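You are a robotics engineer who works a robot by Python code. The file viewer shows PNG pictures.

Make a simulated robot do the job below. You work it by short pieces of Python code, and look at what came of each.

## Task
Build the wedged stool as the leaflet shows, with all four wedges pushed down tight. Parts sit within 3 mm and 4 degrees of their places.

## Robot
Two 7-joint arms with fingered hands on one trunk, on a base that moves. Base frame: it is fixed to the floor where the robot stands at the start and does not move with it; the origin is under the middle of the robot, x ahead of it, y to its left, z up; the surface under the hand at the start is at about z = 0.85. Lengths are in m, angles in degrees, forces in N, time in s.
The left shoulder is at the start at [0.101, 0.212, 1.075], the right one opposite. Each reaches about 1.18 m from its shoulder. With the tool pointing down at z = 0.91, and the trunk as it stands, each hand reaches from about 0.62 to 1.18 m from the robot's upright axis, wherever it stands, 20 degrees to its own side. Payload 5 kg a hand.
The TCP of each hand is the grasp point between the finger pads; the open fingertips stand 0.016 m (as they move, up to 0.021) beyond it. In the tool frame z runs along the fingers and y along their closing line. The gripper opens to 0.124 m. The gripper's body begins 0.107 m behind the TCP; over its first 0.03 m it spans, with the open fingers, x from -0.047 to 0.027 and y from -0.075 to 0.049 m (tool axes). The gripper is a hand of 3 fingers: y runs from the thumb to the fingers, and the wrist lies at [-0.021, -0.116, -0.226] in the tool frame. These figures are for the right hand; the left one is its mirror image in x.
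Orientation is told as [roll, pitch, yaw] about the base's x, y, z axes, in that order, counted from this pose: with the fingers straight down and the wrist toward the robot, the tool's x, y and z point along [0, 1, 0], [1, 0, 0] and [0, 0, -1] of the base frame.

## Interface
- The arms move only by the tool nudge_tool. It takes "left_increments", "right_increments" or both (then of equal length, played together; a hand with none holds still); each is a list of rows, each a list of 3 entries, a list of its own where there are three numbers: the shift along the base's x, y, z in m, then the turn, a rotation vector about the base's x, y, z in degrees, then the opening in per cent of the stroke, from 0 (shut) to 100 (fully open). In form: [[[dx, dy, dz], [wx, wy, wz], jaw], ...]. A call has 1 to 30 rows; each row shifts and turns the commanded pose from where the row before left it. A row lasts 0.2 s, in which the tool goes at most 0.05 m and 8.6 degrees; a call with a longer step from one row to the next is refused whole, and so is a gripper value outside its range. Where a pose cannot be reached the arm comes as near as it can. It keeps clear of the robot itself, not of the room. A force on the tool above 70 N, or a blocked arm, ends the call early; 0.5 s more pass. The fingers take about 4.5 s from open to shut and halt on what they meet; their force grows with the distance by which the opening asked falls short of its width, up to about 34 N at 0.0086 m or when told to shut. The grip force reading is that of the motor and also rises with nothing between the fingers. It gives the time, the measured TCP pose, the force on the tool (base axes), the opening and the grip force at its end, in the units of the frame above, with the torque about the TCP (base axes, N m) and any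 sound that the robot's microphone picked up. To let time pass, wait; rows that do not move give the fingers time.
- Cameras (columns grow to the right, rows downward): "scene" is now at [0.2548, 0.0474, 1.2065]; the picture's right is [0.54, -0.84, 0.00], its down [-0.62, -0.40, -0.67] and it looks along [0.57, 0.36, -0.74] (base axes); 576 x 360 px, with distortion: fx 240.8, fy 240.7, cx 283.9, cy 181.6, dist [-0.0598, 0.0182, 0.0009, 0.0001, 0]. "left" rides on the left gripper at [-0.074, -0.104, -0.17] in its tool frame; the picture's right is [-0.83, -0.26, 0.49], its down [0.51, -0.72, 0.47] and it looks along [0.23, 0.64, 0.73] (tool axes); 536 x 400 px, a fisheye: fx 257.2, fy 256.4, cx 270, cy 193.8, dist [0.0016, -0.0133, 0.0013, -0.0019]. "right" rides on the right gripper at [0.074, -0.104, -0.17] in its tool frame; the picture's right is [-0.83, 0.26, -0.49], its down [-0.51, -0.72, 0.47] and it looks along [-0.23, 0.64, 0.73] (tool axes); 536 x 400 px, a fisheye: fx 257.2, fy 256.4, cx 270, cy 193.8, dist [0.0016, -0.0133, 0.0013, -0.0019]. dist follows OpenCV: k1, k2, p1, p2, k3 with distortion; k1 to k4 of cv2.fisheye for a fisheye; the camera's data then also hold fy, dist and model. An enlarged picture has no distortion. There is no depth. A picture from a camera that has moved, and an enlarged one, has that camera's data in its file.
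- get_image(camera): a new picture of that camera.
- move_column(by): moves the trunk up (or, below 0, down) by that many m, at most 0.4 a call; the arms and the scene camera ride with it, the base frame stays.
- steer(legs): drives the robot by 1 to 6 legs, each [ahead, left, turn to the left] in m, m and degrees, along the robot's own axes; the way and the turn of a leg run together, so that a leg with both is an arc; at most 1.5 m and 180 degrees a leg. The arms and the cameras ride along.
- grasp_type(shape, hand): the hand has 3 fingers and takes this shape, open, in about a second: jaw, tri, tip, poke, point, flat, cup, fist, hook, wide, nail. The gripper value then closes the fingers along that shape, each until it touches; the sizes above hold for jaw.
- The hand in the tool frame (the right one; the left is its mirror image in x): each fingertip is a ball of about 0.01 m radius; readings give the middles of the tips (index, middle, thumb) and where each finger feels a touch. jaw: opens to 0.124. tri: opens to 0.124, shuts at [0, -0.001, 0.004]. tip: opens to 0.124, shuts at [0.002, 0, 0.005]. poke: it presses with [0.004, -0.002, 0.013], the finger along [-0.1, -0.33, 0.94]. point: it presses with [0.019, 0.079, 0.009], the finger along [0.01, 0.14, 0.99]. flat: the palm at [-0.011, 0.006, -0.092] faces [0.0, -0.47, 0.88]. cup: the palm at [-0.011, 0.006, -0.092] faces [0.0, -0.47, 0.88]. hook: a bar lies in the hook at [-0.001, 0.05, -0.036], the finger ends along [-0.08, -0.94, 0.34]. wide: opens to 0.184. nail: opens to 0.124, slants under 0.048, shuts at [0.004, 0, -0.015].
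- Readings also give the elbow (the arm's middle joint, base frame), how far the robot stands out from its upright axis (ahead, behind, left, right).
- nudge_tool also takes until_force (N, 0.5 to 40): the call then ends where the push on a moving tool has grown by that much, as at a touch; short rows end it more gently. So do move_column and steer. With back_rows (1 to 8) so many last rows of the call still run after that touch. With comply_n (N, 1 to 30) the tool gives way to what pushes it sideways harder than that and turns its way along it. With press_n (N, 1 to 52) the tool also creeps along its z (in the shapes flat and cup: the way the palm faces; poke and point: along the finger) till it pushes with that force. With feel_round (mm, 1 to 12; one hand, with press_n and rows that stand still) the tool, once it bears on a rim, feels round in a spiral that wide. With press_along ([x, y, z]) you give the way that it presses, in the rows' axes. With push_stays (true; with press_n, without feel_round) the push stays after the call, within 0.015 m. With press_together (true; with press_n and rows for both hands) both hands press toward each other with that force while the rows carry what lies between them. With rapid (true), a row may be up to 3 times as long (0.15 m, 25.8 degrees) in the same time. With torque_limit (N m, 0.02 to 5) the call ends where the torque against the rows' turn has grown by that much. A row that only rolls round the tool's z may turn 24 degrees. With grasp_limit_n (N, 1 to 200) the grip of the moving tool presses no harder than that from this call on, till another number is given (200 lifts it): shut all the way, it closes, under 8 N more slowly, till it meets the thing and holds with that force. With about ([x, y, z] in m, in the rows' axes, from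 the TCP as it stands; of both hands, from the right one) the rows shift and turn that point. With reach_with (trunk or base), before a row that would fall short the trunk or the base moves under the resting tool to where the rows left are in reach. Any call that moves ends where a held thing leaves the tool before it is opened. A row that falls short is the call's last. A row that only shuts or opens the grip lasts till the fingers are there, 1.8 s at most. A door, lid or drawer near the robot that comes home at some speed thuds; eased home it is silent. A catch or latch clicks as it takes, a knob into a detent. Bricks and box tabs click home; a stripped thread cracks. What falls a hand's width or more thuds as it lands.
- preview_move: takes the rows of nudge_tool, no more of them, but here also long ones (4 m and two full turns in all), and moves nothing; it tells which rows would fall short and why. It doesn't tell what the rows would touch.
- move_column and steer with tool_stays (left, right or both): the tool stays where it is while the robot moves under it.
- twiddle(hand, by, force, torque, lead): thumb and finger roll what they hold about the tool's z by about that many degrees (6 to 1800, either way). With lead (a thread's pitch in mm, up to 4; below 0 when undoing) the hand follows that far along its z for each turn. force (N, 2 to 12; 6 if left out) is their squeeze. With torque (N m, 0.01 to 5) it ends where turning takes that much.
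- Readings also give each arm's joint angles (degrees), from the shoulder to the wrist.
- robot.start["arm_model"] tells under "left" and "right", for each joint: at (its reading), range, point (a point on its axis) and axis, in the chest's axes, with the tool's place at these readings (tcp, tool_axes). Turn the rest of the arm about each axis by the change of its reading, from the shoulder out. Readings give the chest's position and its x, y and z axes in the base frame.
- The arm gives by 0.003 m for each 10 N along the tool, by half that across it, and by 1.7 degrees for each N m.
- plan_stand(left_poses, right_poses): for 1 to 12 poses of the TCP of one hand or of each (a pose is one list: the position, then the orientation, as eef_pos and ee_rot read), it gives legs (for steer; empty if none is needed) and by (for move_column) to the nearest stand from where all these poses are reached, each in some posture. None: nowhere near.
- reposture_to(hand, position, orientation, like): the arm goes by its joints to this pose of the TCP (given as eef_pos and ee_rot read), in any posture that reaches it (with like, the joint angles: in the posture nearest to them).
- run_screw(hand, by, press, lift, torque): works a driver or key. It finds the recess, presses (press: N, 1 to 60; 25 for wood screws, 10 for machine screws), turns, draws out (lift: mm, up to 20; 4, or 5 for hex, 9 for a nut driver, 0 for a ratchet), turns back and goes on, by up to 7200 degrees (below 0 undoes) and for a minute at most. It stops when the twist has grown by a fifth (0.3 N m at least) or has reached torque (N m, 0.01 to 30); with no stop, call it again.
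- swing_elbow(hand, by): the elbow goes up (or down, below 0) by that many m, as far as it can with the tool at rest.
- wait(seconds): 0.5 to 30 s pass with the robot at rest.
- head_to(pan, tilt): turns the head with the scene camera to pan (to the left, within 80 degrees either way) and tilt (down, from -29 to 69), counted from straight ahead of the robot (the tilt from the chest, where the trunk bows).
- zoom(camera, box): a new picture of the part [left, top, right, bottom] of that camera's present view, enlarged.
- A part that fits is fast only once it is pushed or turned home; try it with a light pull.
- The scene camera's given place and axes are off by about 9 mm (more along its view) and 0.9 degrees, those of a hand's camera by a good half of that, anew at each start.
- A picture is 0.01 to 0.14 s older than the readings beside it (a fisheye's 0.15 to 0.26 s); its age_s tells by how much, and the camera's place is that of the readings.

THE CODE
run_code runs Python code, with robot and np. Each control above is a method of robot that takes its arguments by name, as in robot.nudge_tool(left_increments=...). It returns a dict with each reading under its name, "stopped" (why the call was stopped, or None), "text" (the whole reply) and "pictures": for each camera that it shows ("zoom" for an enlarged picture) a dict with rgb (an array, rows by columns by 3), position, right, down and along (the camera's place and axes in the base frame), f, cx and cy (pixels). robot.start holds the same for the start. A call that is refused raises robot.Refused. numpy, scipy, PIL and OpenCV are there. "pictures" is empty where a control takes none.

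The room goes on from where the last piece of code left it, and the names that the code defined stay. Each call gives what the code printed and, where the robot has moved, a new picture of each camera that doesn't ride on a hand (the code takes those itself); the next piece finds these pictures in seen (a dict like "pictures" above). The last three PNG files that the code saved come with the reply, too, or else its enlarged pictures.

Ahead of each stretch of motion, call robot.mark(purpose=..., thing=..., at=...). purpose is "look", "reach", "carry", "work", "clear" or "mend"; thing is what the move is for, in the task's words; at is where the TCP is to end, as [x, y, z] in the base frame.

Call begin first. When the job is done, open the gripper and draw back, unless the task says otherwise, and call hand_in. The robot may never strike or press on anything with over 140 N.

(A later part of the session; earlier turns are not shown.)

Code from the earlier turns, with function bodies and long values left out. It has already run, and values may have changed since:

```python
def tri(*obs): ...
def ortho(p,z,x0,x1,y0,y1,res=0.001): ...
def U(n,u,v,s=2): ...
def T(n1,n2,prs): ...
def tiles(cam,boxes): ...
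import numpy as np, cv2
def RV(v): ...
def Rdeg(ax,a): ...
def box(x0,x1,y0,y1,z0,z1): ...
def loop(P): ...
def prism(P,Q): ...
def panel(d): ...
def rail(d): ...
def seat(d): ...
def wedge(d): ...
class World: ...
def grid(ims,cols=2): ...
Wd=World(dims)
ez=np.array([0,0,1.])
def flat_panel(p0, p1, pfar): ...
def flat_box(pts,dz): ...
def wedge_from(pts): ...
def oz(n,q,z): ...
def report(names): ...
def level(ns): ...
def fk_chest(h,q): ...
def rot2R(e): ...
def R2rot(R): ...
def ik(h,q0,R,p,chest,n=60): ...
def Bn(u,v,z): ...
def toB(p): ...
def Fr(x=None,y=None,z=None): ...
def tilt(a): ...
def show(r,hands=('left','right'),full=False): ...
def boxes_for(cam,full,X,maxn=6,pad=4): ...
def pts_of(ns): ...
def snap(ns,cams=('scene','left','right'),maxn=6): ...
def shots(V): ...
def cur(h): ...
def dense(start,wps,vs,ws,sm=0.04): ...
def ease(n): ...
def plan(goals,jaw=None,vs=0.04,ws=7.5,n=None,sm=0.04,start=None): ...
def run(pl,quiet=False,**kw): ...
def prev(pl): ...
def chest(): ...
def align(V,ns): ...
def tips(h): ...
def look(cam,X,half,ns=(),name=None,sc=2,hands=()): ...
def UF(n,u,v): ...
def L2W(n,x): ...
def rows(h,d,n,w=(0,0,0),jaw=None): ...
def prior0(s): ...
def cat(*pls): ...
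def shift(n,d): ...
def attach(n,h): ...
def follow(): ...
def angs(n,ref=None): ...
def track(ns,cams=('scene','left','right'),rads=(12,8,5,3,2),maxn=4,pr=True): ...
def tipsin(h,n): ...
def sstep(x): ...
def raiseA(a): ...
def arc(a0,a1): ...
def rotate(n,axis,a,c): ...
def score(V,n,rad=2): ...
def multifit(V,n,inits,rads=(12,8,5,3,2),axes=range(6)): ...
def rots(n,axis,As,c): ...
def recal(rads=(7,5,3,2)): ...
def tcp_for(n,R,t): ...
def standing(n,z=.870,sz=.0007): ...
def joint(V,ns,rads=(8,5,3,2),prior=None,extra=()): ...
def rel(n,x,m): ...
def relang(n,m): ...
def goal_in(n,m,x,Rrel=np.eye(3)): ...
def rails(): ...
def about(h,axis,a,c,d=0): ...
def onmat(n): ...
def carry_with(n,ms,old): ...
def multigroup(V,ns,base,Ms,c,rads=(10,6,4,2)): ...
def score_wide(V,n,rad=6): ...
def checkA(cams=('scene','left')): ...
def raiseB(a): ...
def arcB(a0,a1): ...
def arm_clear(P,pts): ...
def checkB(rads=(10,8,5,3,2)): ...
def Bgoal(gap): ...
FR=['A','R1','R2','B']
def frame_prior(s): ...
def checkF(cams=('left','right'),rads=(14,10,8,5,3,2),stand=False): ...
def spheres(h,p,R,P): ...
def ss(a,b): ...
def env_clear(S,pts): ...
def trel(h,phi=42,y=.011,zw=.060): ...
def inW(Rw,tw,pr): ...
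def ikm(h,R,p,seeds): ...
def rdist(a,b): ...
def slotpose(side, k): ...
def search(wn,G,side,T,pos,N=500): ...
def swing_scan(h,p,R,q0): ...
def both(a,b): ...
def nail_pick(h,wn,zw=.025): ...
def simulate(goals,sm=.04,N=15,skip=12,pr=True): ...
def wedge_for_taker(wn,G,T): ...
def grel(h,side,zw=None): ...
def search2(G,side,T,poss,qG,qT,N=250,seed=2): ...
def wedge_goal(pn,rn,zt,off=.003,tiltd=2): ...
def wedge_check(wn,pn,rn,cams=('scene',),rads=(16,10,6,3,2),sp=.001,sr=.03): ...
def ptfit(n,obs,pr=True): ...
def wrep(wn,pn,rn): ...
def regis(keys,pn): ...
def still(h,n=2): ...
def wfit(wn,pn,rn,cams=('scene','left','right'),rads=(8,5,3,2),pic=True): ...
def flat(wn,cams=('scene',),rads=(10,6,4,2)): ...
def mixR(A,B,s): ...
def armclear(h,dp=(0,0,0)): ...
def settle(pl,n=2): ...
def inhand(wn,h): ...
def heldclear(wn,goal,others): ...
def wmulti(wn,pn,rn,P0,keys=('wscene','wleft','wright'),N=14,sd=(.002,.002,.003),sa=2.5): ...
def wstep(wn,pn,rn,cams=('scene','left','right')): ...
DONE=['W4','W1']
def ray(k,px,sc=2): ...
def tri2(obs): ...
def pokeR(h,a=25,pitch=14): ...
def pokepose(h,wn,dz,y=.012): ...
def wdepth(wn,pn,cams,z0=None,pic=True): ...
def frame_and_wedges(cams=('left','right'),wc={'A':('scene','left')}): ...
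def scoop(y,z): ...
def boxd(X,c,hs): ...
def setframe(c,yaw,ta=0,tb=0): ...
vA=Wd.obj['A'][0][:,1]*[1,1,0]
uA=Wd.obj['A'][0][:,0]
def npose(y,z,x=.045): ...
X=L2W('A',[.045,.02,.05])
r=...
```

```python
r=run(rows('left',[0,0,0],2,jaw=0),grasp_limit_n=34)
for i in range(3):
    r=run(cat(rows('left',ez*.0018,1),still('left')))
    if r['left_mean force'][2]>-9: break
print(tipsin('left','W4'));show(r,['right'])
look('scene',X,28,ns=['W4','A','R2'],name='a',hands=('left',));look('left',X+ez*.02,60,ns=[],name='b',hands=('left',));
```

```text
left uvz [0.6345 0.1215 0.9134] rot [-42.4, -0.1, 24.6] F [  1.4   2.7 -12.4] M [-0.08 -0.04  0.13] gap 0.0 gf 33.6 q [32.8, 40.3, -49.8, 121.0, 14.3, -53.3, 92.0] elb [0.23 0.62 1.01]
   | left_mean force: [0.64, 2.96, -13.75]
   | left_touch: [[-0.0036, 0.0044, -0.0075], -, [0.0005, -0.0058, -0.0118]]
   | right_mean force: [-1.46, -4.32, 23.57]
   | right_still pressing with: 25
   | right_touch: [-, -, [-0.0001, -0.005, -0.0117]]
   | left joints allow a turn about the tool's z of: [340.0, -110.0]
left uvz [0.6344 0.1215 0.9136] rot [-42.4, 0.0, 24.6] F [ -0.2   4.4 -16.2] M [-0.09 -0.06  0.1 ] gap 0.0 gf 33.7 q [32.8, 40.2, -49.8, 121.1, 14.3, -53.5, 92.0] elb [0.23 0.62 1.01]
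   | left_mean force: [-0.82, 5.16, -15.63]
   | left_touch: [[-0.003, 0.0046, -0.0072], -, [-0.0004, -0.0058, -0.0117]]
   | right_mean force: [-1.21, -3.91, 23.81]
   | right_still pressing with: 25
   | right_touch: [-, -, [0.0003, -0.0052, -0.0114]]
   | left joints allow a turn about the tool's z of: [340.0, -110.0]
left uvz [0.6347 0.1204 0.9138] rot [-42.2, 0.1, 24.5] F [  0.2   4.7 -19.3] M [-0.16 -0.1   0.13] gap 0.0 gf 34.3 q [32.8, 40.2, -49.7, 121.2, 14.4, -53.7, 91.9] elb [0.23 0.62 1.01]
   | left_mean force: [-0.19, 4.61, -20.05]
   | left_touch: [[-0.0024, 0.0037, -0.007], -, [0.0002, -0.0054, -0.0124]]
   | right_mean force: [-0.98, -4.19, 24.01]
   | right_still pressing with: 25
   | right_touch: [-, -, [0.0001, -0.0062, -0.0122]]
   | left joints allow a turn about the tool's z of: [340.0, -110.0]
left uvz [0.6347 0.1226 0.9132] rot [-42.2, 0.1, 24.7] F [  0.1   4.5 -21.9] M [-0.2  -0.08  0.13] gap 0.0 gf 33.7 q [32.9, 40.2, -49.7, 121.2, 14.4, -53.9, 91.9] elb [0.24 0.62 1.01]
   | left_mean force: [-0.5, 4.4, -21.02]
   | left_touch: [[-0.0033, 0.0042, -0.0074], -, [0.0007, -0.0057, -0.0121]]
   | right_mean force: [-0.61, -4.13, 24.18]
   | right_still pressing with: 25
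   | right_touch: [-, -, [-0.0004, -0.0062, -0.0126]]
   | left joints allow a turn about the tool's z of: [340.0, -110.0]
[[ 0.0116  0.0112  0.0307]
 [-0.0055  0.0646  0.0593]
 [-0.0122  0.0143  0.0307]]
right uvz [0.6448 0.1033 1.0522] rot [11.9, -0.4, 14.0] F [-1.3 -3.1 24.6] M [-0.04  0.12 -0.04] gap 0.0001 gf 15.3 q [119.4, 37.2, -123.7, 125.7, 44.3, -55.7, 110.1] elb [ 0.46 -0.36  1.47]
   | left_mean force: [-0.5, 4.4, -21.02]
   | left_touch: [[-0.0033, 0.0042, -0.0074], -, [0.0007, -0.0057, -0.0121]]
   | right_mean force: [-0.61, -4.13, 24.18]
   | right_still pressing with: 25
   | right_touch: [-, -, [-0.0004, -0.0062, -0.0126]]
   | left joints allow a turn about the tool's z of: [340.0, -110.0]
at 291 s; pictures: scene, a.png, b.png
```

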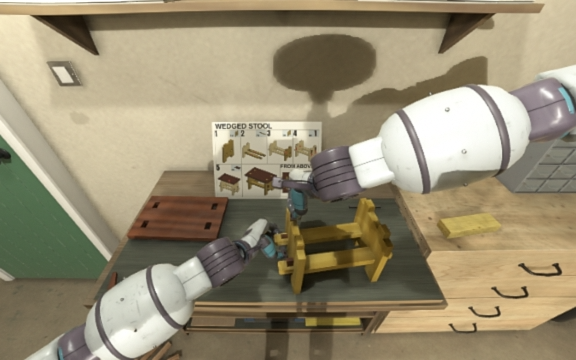

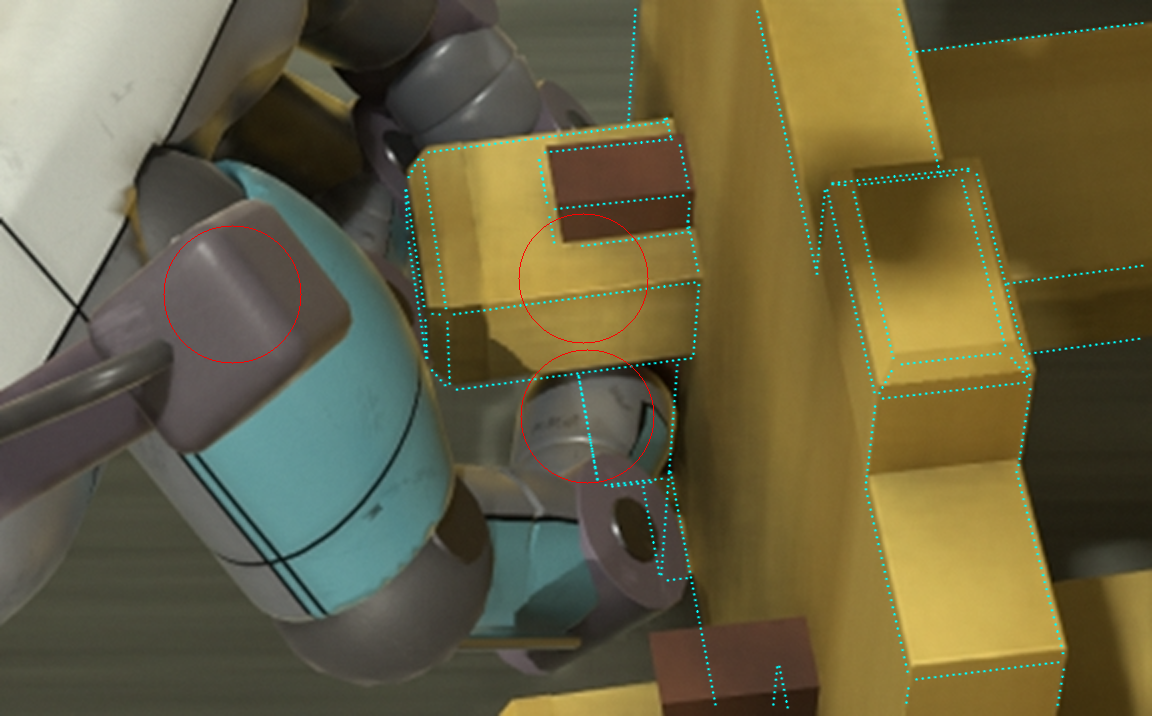

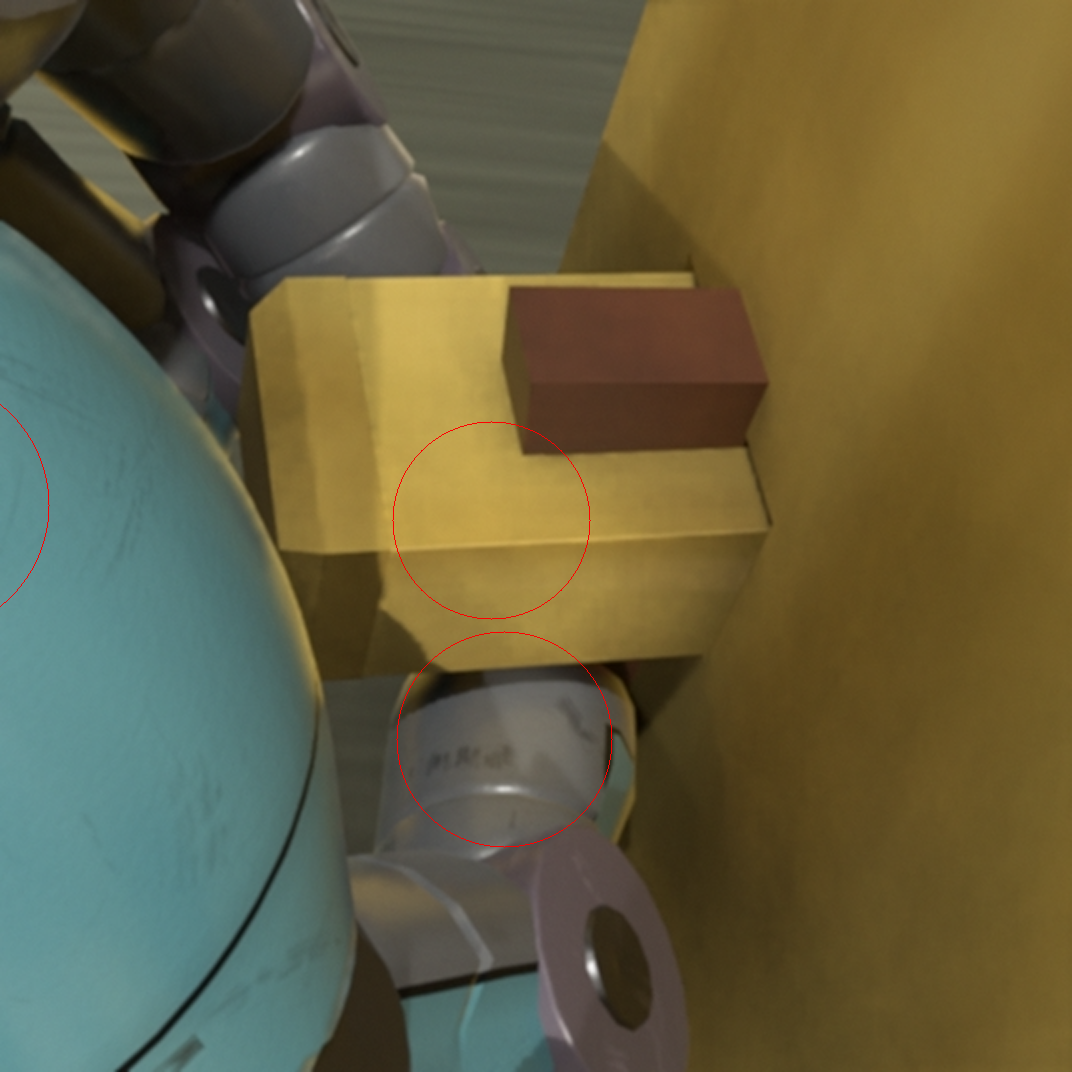

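```python
r=run(rows('right',[0,0,0],5,jaw=0),press_n=40,press_along=[0,0,-1],push_stays=True,grasp_limit_n=25)
for i in range(4):
    r=run(cat(rows('left',ez*.002,1),still('left')),quiet=True);print(toB(cur('left')[0]),r['left_mean force'],r['right_mean force'],r.get('left_touch'),toB(cur('right')[0]),[l for l in r['text'].split('\n') if 'sound' in l])
    if r['left_mean force'][2]>-15 or r['stopped']: break
print(tipsin('left','W4'))
look('scene',X,28,ns=['W4','A','R2'],name='a',hands=('left',));look('left',X+ez*.02,60,ns=[],name='b',hands=('left',));
```

```text
right uvz [0.643  0.1021 1.0521] rot [11.9, -0.4, 14.0] F [-5.3 -5.9 39.7] M [-0.12  0.19 -0.02] gap 0.0001 gf 25.4 q [119.1, 37.2, -123.6, 125.5, 44.3, -55.8, 110.0] elb [ 0.46 -0.36  1.46]
   | left_mean force: [1.78, 4.61, -21.41]
   | left_touch: [[-0.003, 0.0053, -0.0071], -, [-0.0011, -0.0046, -0.012]]
   | right_mean force: [-2.64, -5.64, 37.31]
   | right_still pressing with: 40
   | right_touch: [-, -, [-0.0005, -0.0059, -0.0111]]
   | right joints allow a turn about the tool's z of: [90.0, -360.0]
[0.6336 0.1222 0.914 ] [2.76, 5.28, -22.96] [-3.48, -7.32, 39.17] [[-0.003, 0.0054, -0.0072], [0.0036, 0.0105, -0.0407], [-0.0008, -0.0053, -0.0119]] [0.6432 0.1022 1.0521] []
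[0.6332 0.1226 0.917 ] [0.65, 5.7, -24.89] [-2.65, -6.98, 38.42] [[-0.0027, 0.0049, -0.0073], [0.0055, 0.0139, -0.039], [-0.0004, -0.0048, -0.0116]] [0.6434 0.1021 1.0522] []
[0.6343 0.1213 0.9182] [1.51, 7.09, -26.84] [-2.83, -7.04, 38.34] [[-0.0016, 0.0041, -0.0079], [0.0056, 0.0146, -0.0376], [-0.0014, -0.0062, -0.0132]] [0.6446 0.1034 1.0521] []
[0.6339 0.1215 0.9191] [1.64, 8.71, -29.16] [-2.06, -7.96, 38.76] [[-0.0026, 0.0055, -0.008], [0.0063, 0.0138, -0.0368], [-0.0012, -0.0058, -0.013]] [0.6448 0.1034 1.0522] []
[[ 0.011   0.0106  0.0359]
 [-0.0056  0.0639  0.0662]
 [-0.0138  0.0158  0.0359]]
at 295 s; pictures: scene, a.png, b.png
```

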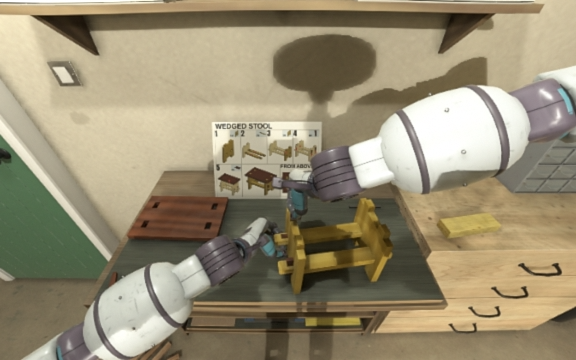

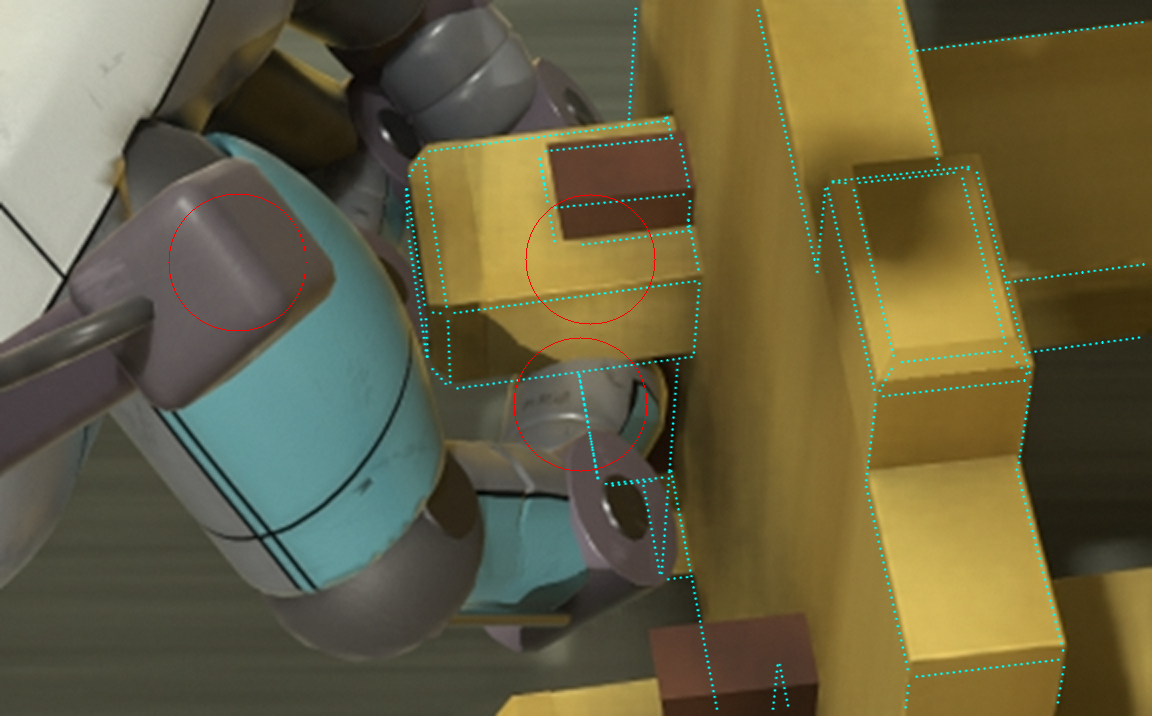

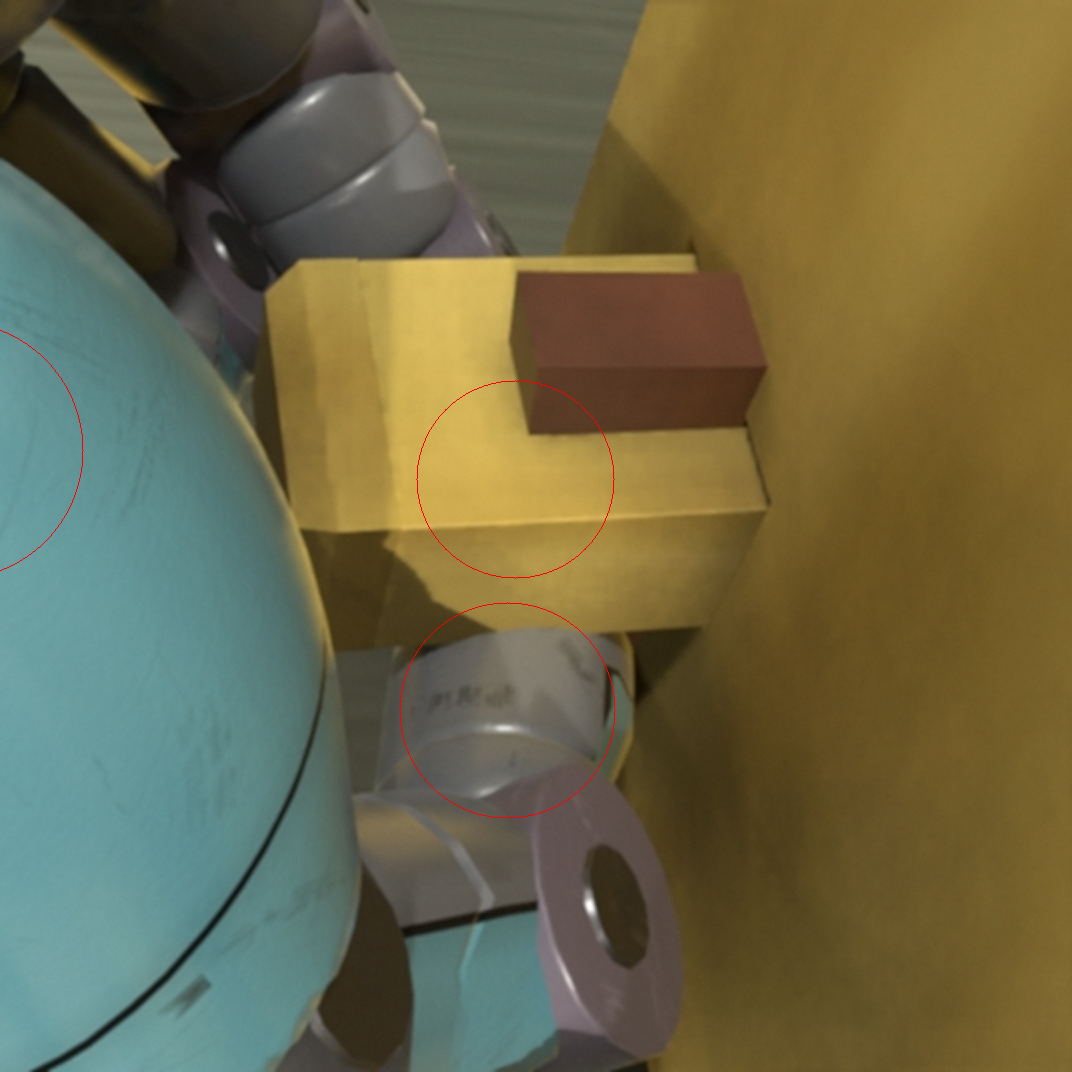

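```python
r=run(rows('left',-ez*.012+vA*.001,3))
r=run(rows('right',[0,0,0],4),press_n=10,press_along=[0,0,-1],push_stays=True)
r=run(cat(rows('left',[0,0,0],1,jaw=18),rows('left',-ez*.006+vA*.004,1,jaw=18),rows('left',vA*.05,3,jaw=18),rows('left',[0,0,0],2,jaw=18)),grasp_limit_n=10);show(r,['right'])
frame_and_wedges(cams=('left','right'),wc={'A':('scene','left','right')})
look('left',L2W('W4',[0,.01,.04]),50,ns=[],name='a');look('right',L2W('W4',[0,.01,.06]),24,ns=[],name='b');look('right',L2W('W1',[0,.01,.06]),24,ns=[],name='c');
```

```text
left uvz [0.6342 0.1218 0.9179] rot [-42.6, -0.1, 24.4] F [ 3.4  4.3 -2.7] M [-0.19 -0.06  0.08] gap 0.0 gf 34.0 q [32.8, 40.3, -49.4, 121.3, 15.0, -53.5, 91.5] elb [0.23 0.62 1.02]
   | left_touch: [[-0.0016, 0.0055, -0.0075], [0.0055, 0.0138, -0.0378], [0.0005, -0.0062, -0.0121]]
   | right_still pressing with: 40
   | right_touch: [-, -, [-0.0005, -0.0059, -0.0111]]
   | left joints allow a turn about the tool's z of: [340.0, -110.0]
right uvz [0.6436 0.1034 1.0536] rot [11.8, -0.2, 14.2] F [-1.1 -3.3  7.8] M [-0.01  0.02 -0.01] gap 0.0001 gf 25.3 q [119.1, 37.4, -123.1, 125.8, 44.6, -56.2, 109.7] elb [ 0.46 -0.36  1.46]
   | left_mean force: [-0.34, 3.52, -2.38]
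   | left_touch: [[-0.0019, 0.0042, -0.0081], [0.0058, 0.014, -0.0383], [0.001, -0.0066, -0.0116]]
   | right_mean force: [-0.28, -2.37, 17.16]
   | right_still pressing with: 10
   | right joints allow a turn about the tool's z of: [120.0, -60.0]
left uvz [0.6258 0.1757 0.9121] rot [-42.1, 0.0, 24.2] F [ 0.6  0.6 -0.4] M [-0.02 -0.04 -0.06] gap 0.0227 gf 0.0 q [31.0, 47.4, -48.0, 122.7, 18.0, -48.6, 91.7] elb [0.21 0.66 1.05]
   | left_mean force: [-0.56, 0.03, -0.2]
   | right_mean force: [0.4, -0.4, 9.81]
   | right_still pressing with: 10
   | left joints allow a turn about the tool's z of: [340.0, -110.0]
right uvz [0.6433 0.104  1.0536] rot [11.9, -0.2, 14.3] F [-1.5  0.1 10.4] M [-0.02  0.05  0.03] gap 0.0001 gf 24.3 q [118.9, 37.4, -123.1, 125.6, 44.5, -56.1, 109.6] elb [ 0.45 -0.36  1.46]
   | left_mean force: [-0.56, 0.03, -0.2]
   | right_mean force: [0.4, -0.4, 9.81]
   | right_still pressing with: 10
   | left joints allow a turn about the tool's z of: [340.0, -110.0]
n 1028 med 0.169 in1 0.945
n 4284 med 0.284 in1 0.864
('left', 119) [ 0.5 -0.6 -2.3  3.9  0.9  2.4]
('right', 119) [ 0.1  0.5 -2.  -0.9 -2.2 -1.3]
A [0.5923 0.1011 0.8715] [2.27 0.14 8.02]
B [ 0.6235 -0.1196  0.871 ] [-0.01 -0.04  7.96]
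R1 shoulder gaps mm [-0.5  0.8]
R2 shoulder gaps mm [ 0.5 -0.1]
W1 depth mm 45.6
W4 depth mm 62.5
at 300 s; pictures: scene, a.png, b.png, c.png
```

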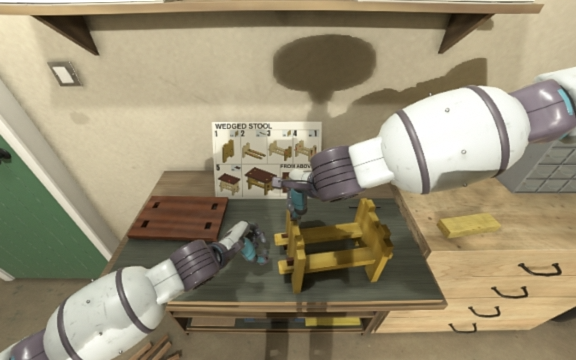

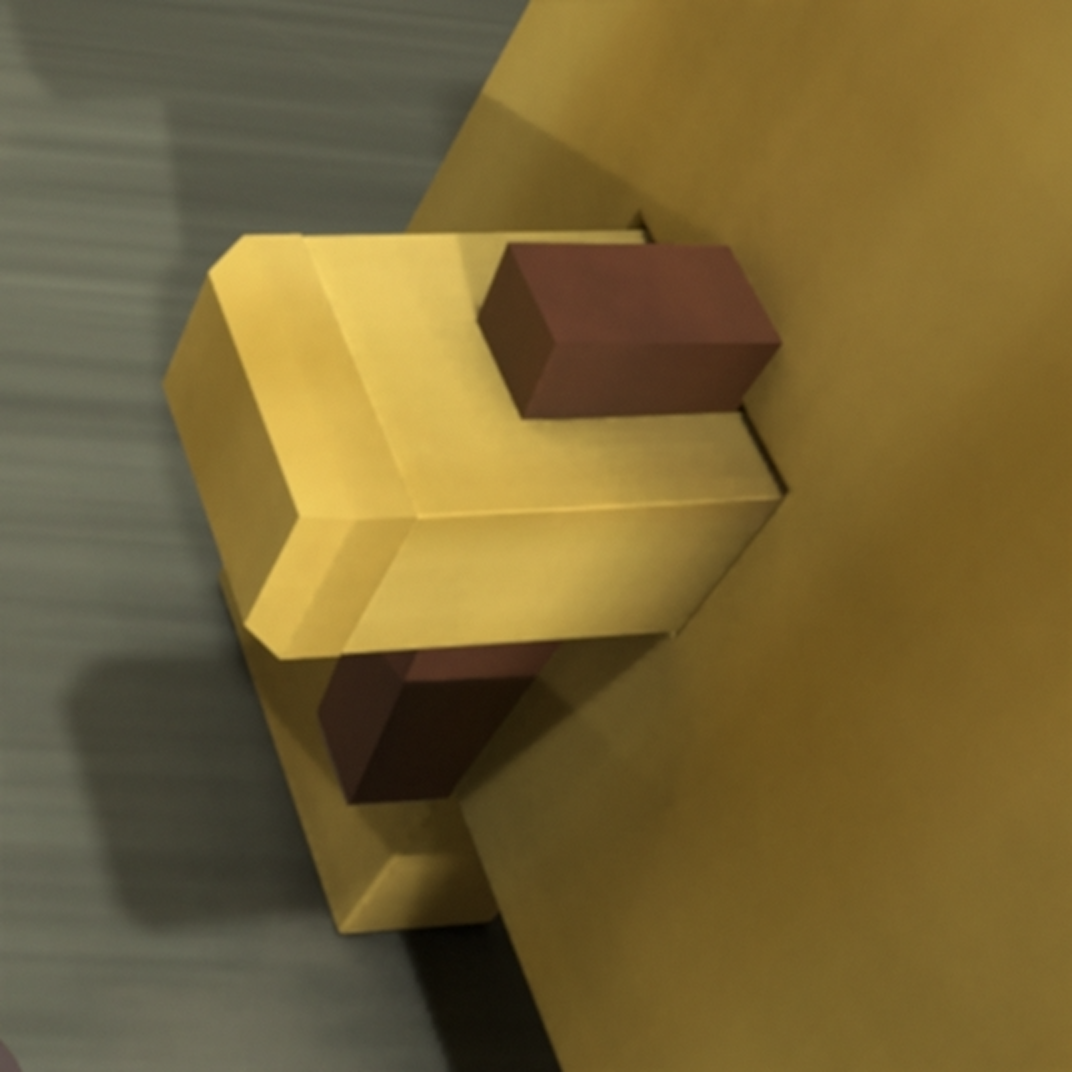

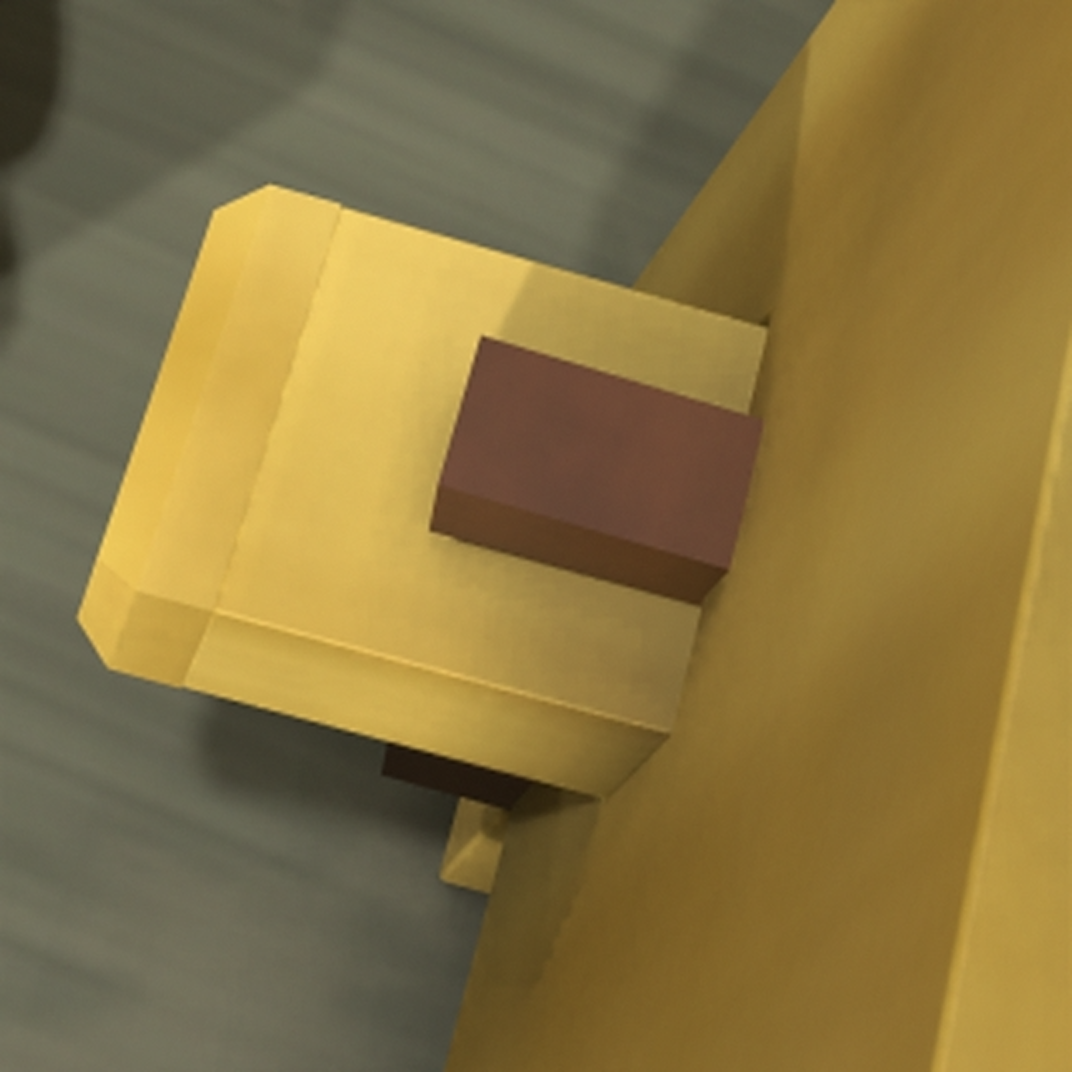

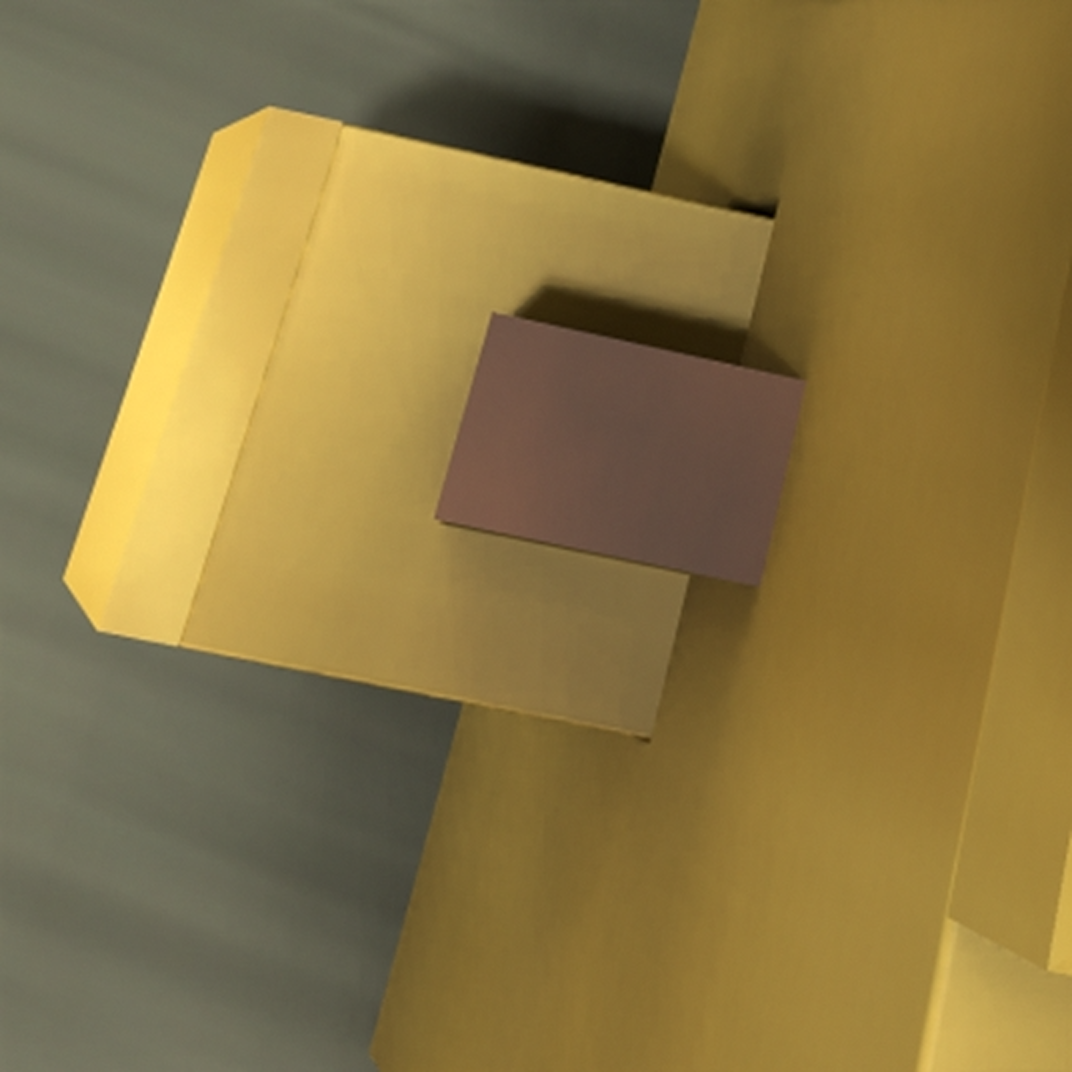

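```python
vA=Wd.obj['A'][0][:,1]*[1,1,0];uA=Wd.obj['A'][0][:,0]
robot.mark(purpose='mend',thing='end panel',at=(cur('right')[0]+vA*.008).tolist())
r=run(cat(rows('right',vA*.008,5),still('right',3)),press_n=10,press_along=[0,0,-1],push_stays=True)
frame_and_wedges(cams=('left',),wc={'A':('scene','left')})
for n in ('R1','R2'): print(n,relang(n,'A'),angs(n))
look('left',L2W('W4',[0,.01,.04]),50,ns=[],name='a');look('scene',L2W('R1',[.03,0,.02]),85,ns=FR+DONE,name='b');
```

```text
right uvz [0.6431 0.111  1.0527] rot [11.9, -0.1, 14.3] F [-0.  -3.9  8.2] M [-0.01  0.05  0.02] gap 0.0001 gf 24.9 q [118.6, 36.6, -122.6, 125.5, 44.8, -56.7, 109.9] elb [ 0.46 -0.35  1.46]
   | left_mean force: [-0.05, 0.23, -0.02]
   | right_mean force: [1.52, -2.89, 10.01]
   | right_still pressing with: 10
   | right joints allow a turn about the tool's z of: [90.0, -360.0]
n 1013 med 0.157 in1 0.957
n 2689 med 0.321 in1 0.81
('left', 122) [ 0.1  0.2 -0.8  2.2 -0.4  2.7]
A [0.5924 0.1011 0.8708] [0.51 0.05 8.05]
B [ 0.6266 -0.1191  0.8755] [-1.55 -2.25  8.01]
R1 shoulder gaps mm [0.1 0.3]
R2 shoulder gaps mm [-3.4  3.9]
W1 depth mm 45.3
W4 depth mm 62.8
R1 [-1.18 -0.15  0.16] [-0.66 -0.18  8.21]
R2 [-2.17 -0.27  0.07] [-1.64 -0.36  8.11]
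at 302 s; pictures: scene, dleft.png, a.png, b.png
```

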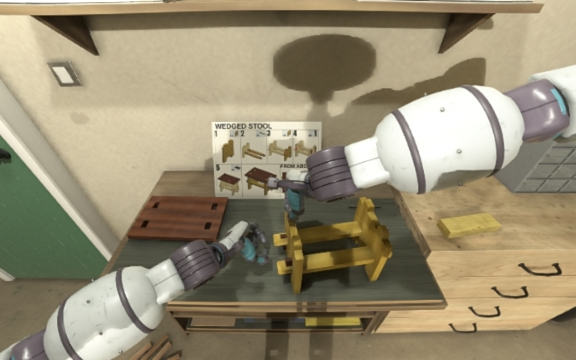

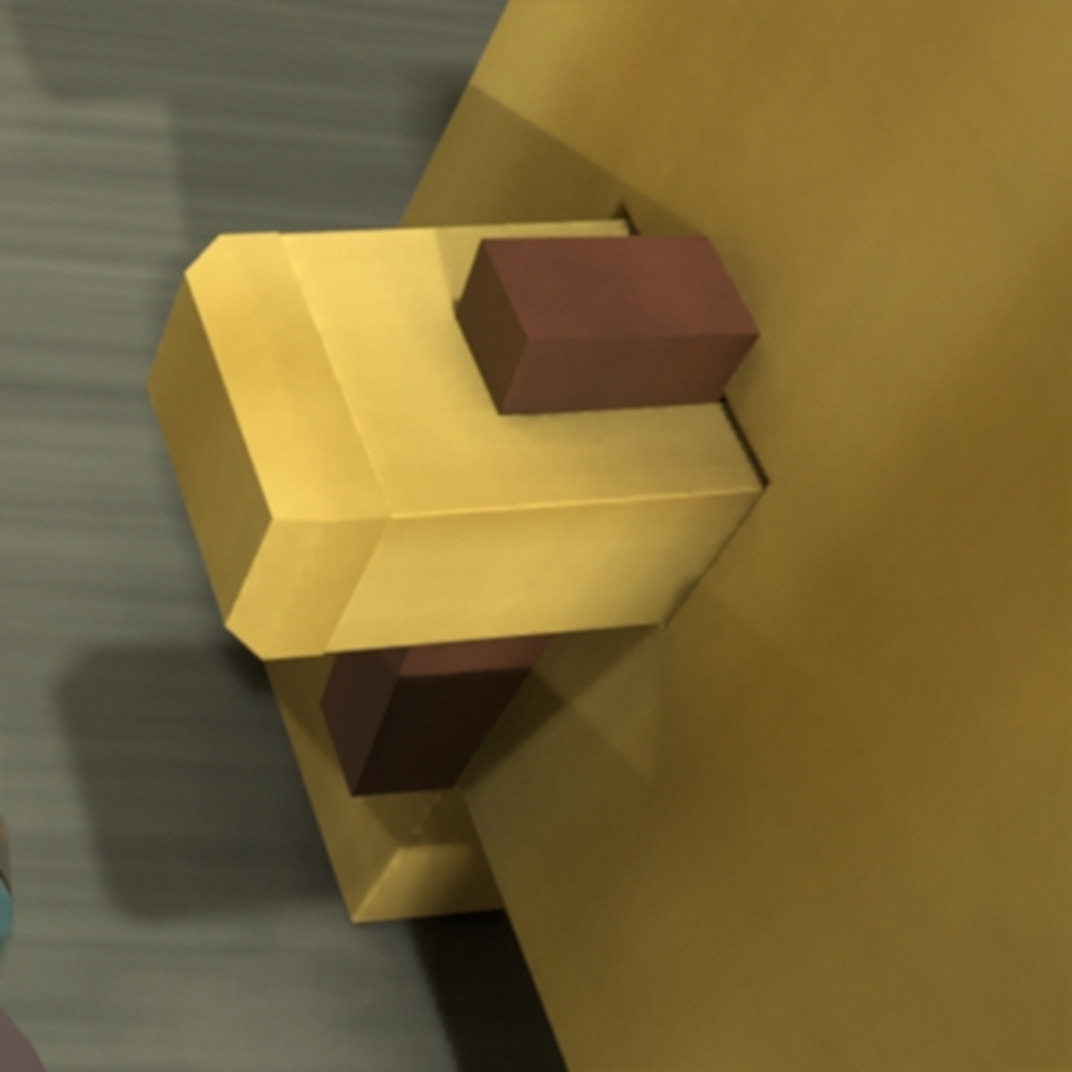

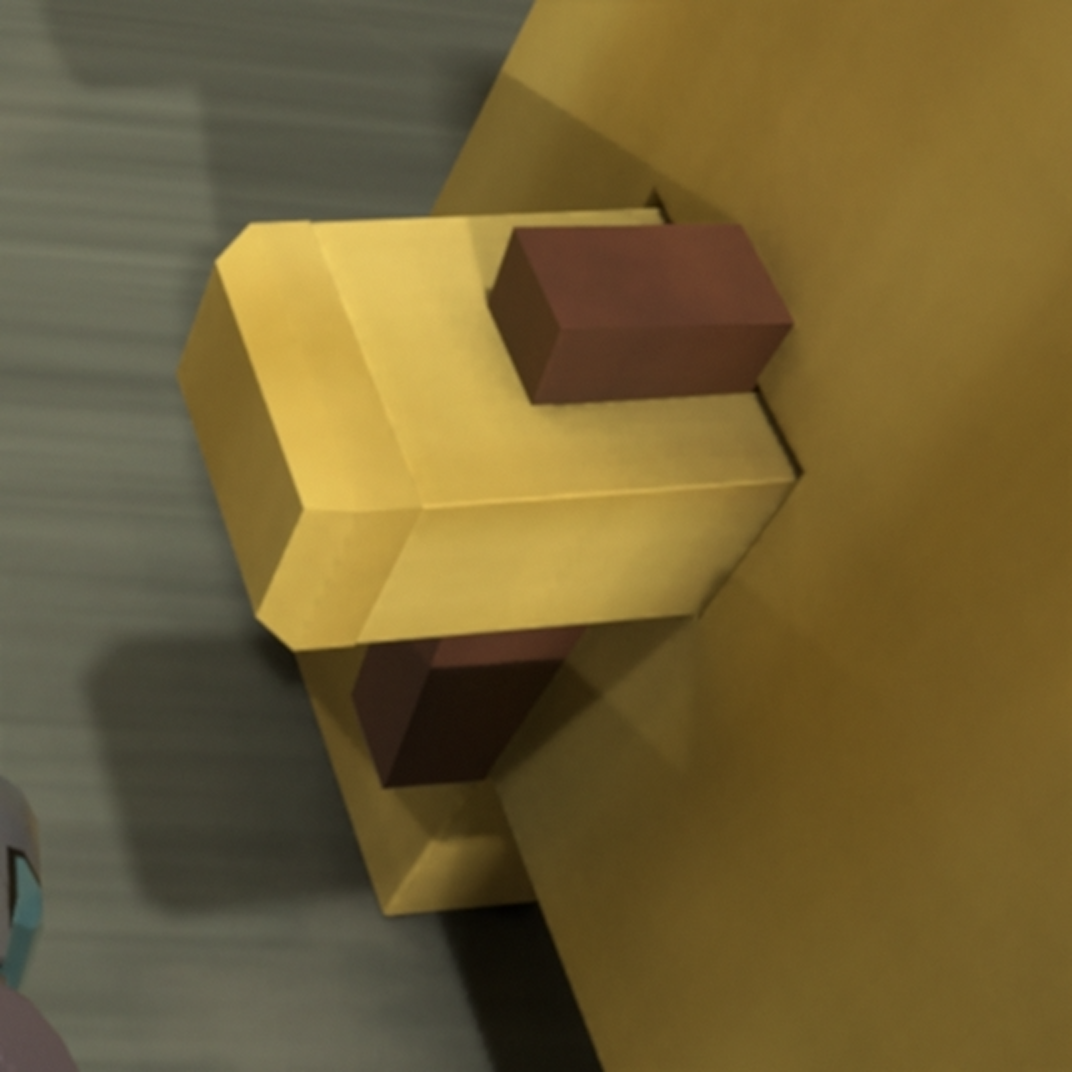

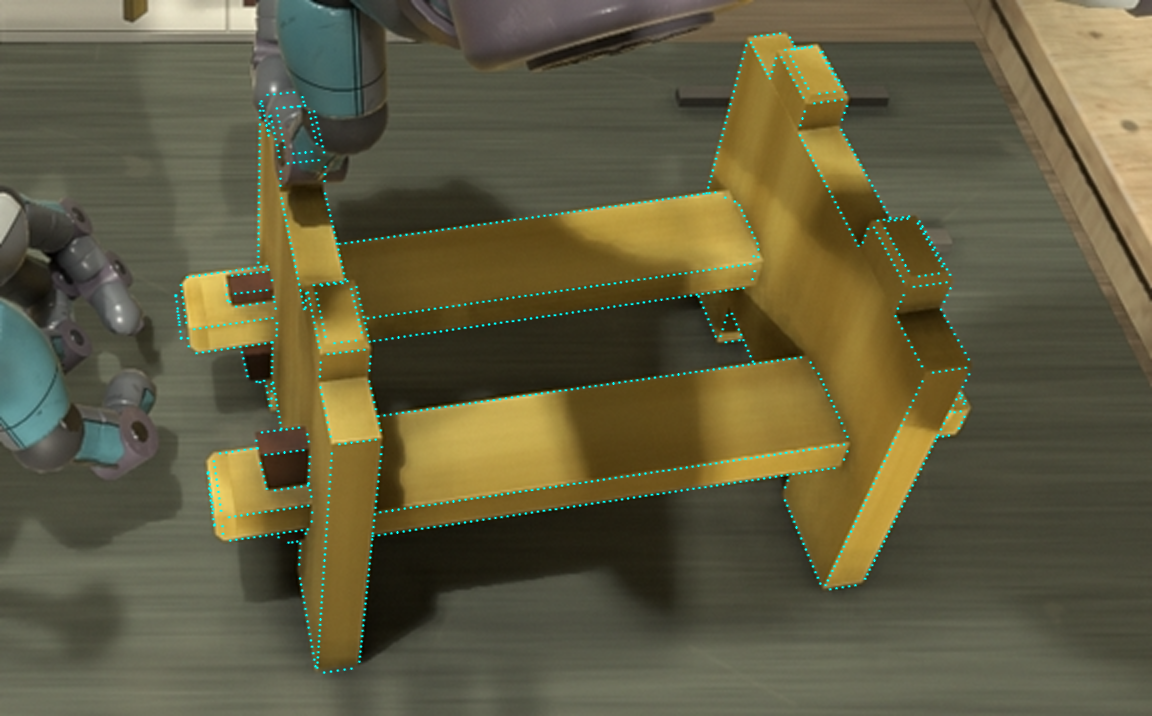

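```python
r=run(rows('right',-vA*.0075,4),press_n=8,press_along=[0,0,-1])
r=run(cat(rows('right',ez*.02,2),still('right')))
setframe((Wd.obj['A'][1]+Wd.obj['B'][1])/2-vA*.0015,8.0,2.3,0);frame_and_wedges(cams=('left','right'),wc={})
vA=Wd.obj['A'][0][:,1]*[1,1,0];uA=Wd.obj['A'][0][:,0];yawF=angs('A')[2]
Rr_=Rdeg(ez,yawF)@tilt(3);gr=(L2W('R2',[0,-.02,.009])+ez*(.0105+.005)-Rr_@np.array([.0045,0,-.015]),Rr_)
Rl_=Rdeg(ez,yawF-90)@tilt(0);gl=(L2W('A',[.045,0,.179])-Rl_@np.array([-.004,-.001,-.015]),Rl_)
pL,RL=cur('left');pR,RR=cur('right')
goals={'right':[(pR+ez*.02-vA*.05,None),(gr[0]+ez*.11,Rr_),gr],'left':[(pL+vA*.05+ez*.06,None),(gl[0]+vA*.07+ez*.055,Rl_),(gl[0]+ez*.035,Rl_)]}
simulate(goals,N=25);prev(plan(goals))
```

```text
right uvz [0.6438 0.1056 1.0528] rot [11.9, -0.2, 14.3] F [0.5 0.4 8.4] M [-0.04  0.04  0.02] gap 0.0001 gf 25.4 q [118.6, 37.4, -122.7, 125.7, 44.6, -56.4, 109.3] elb [ 0.46 -0.36  1.46]
   | right joints allow a turn about the tool's z of: [90.0, -60.0]
right uvz [0.6433 0.1046 1.0681] rot [11.9, -0.1, 14.3] F [ 0.6 -0.1 -0.5] M [0.   0.   0.02] gap 0.0001 gf 13.6 q [119.8, 37.9, -121.8, 126.1, 46.8, -56.8, 108.1] elb [ 0.45 -0.36  1.47]
   | left_mean force: [0.01, 0.08, -0.13]
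   | right_mean force: [0.04, 0.04, -0.12]
   | right joints allow a turn about the tool's z of: [90.0, -60.0]
n 1033 med 0.16 in1 0.942
n 4392 med 0.302 in1 0.867
('left', 125) [-0.9  0.7  3.3  3.6  1.7  4.6]
('right', 125) [ 0.6  0.6  1.6 -0.9  1.3  0.4]
A [0.5951 0.1009 0.868 ] [2.39 0.07 8.01]
B [ 0.6259 -0.1205  0.8674] [0.41 0.07 8.25]
R1 shoulder gaps mm [1.  0.6]
R2 shoulder gaps mm [-2.9  4.1]
L err 0.000 fingers -0.000 arm 0.074 table 0.087 leaflet 0.232 | R err 0.000 fingers -0.003 arm 0.037 table 0.163 leaflet 0.227 | hands 0.060 {'left': [79, 38, -70, 109, 85, -65, -17], 'right': [114, 47, -131, 122, 35, -49, 95]}
20 rows: every row is in reach
left fingertips at the last pose, as now bent (base frame): [[0.608, 0.214, 1.082], [0.616, 0.244, 1.124], [0.594, 0.256, 1.084]]
right fingertips at the last pose, as now bent (base frame): [[0.65, 0.123, 0.973], [0.649, 0.1, 1.022], [0.639, 0.113, 0.975]]
at 305 s; pictures: scene, 1937_zoom.png, 1938_zoom.png, 1939_zoom.png
```

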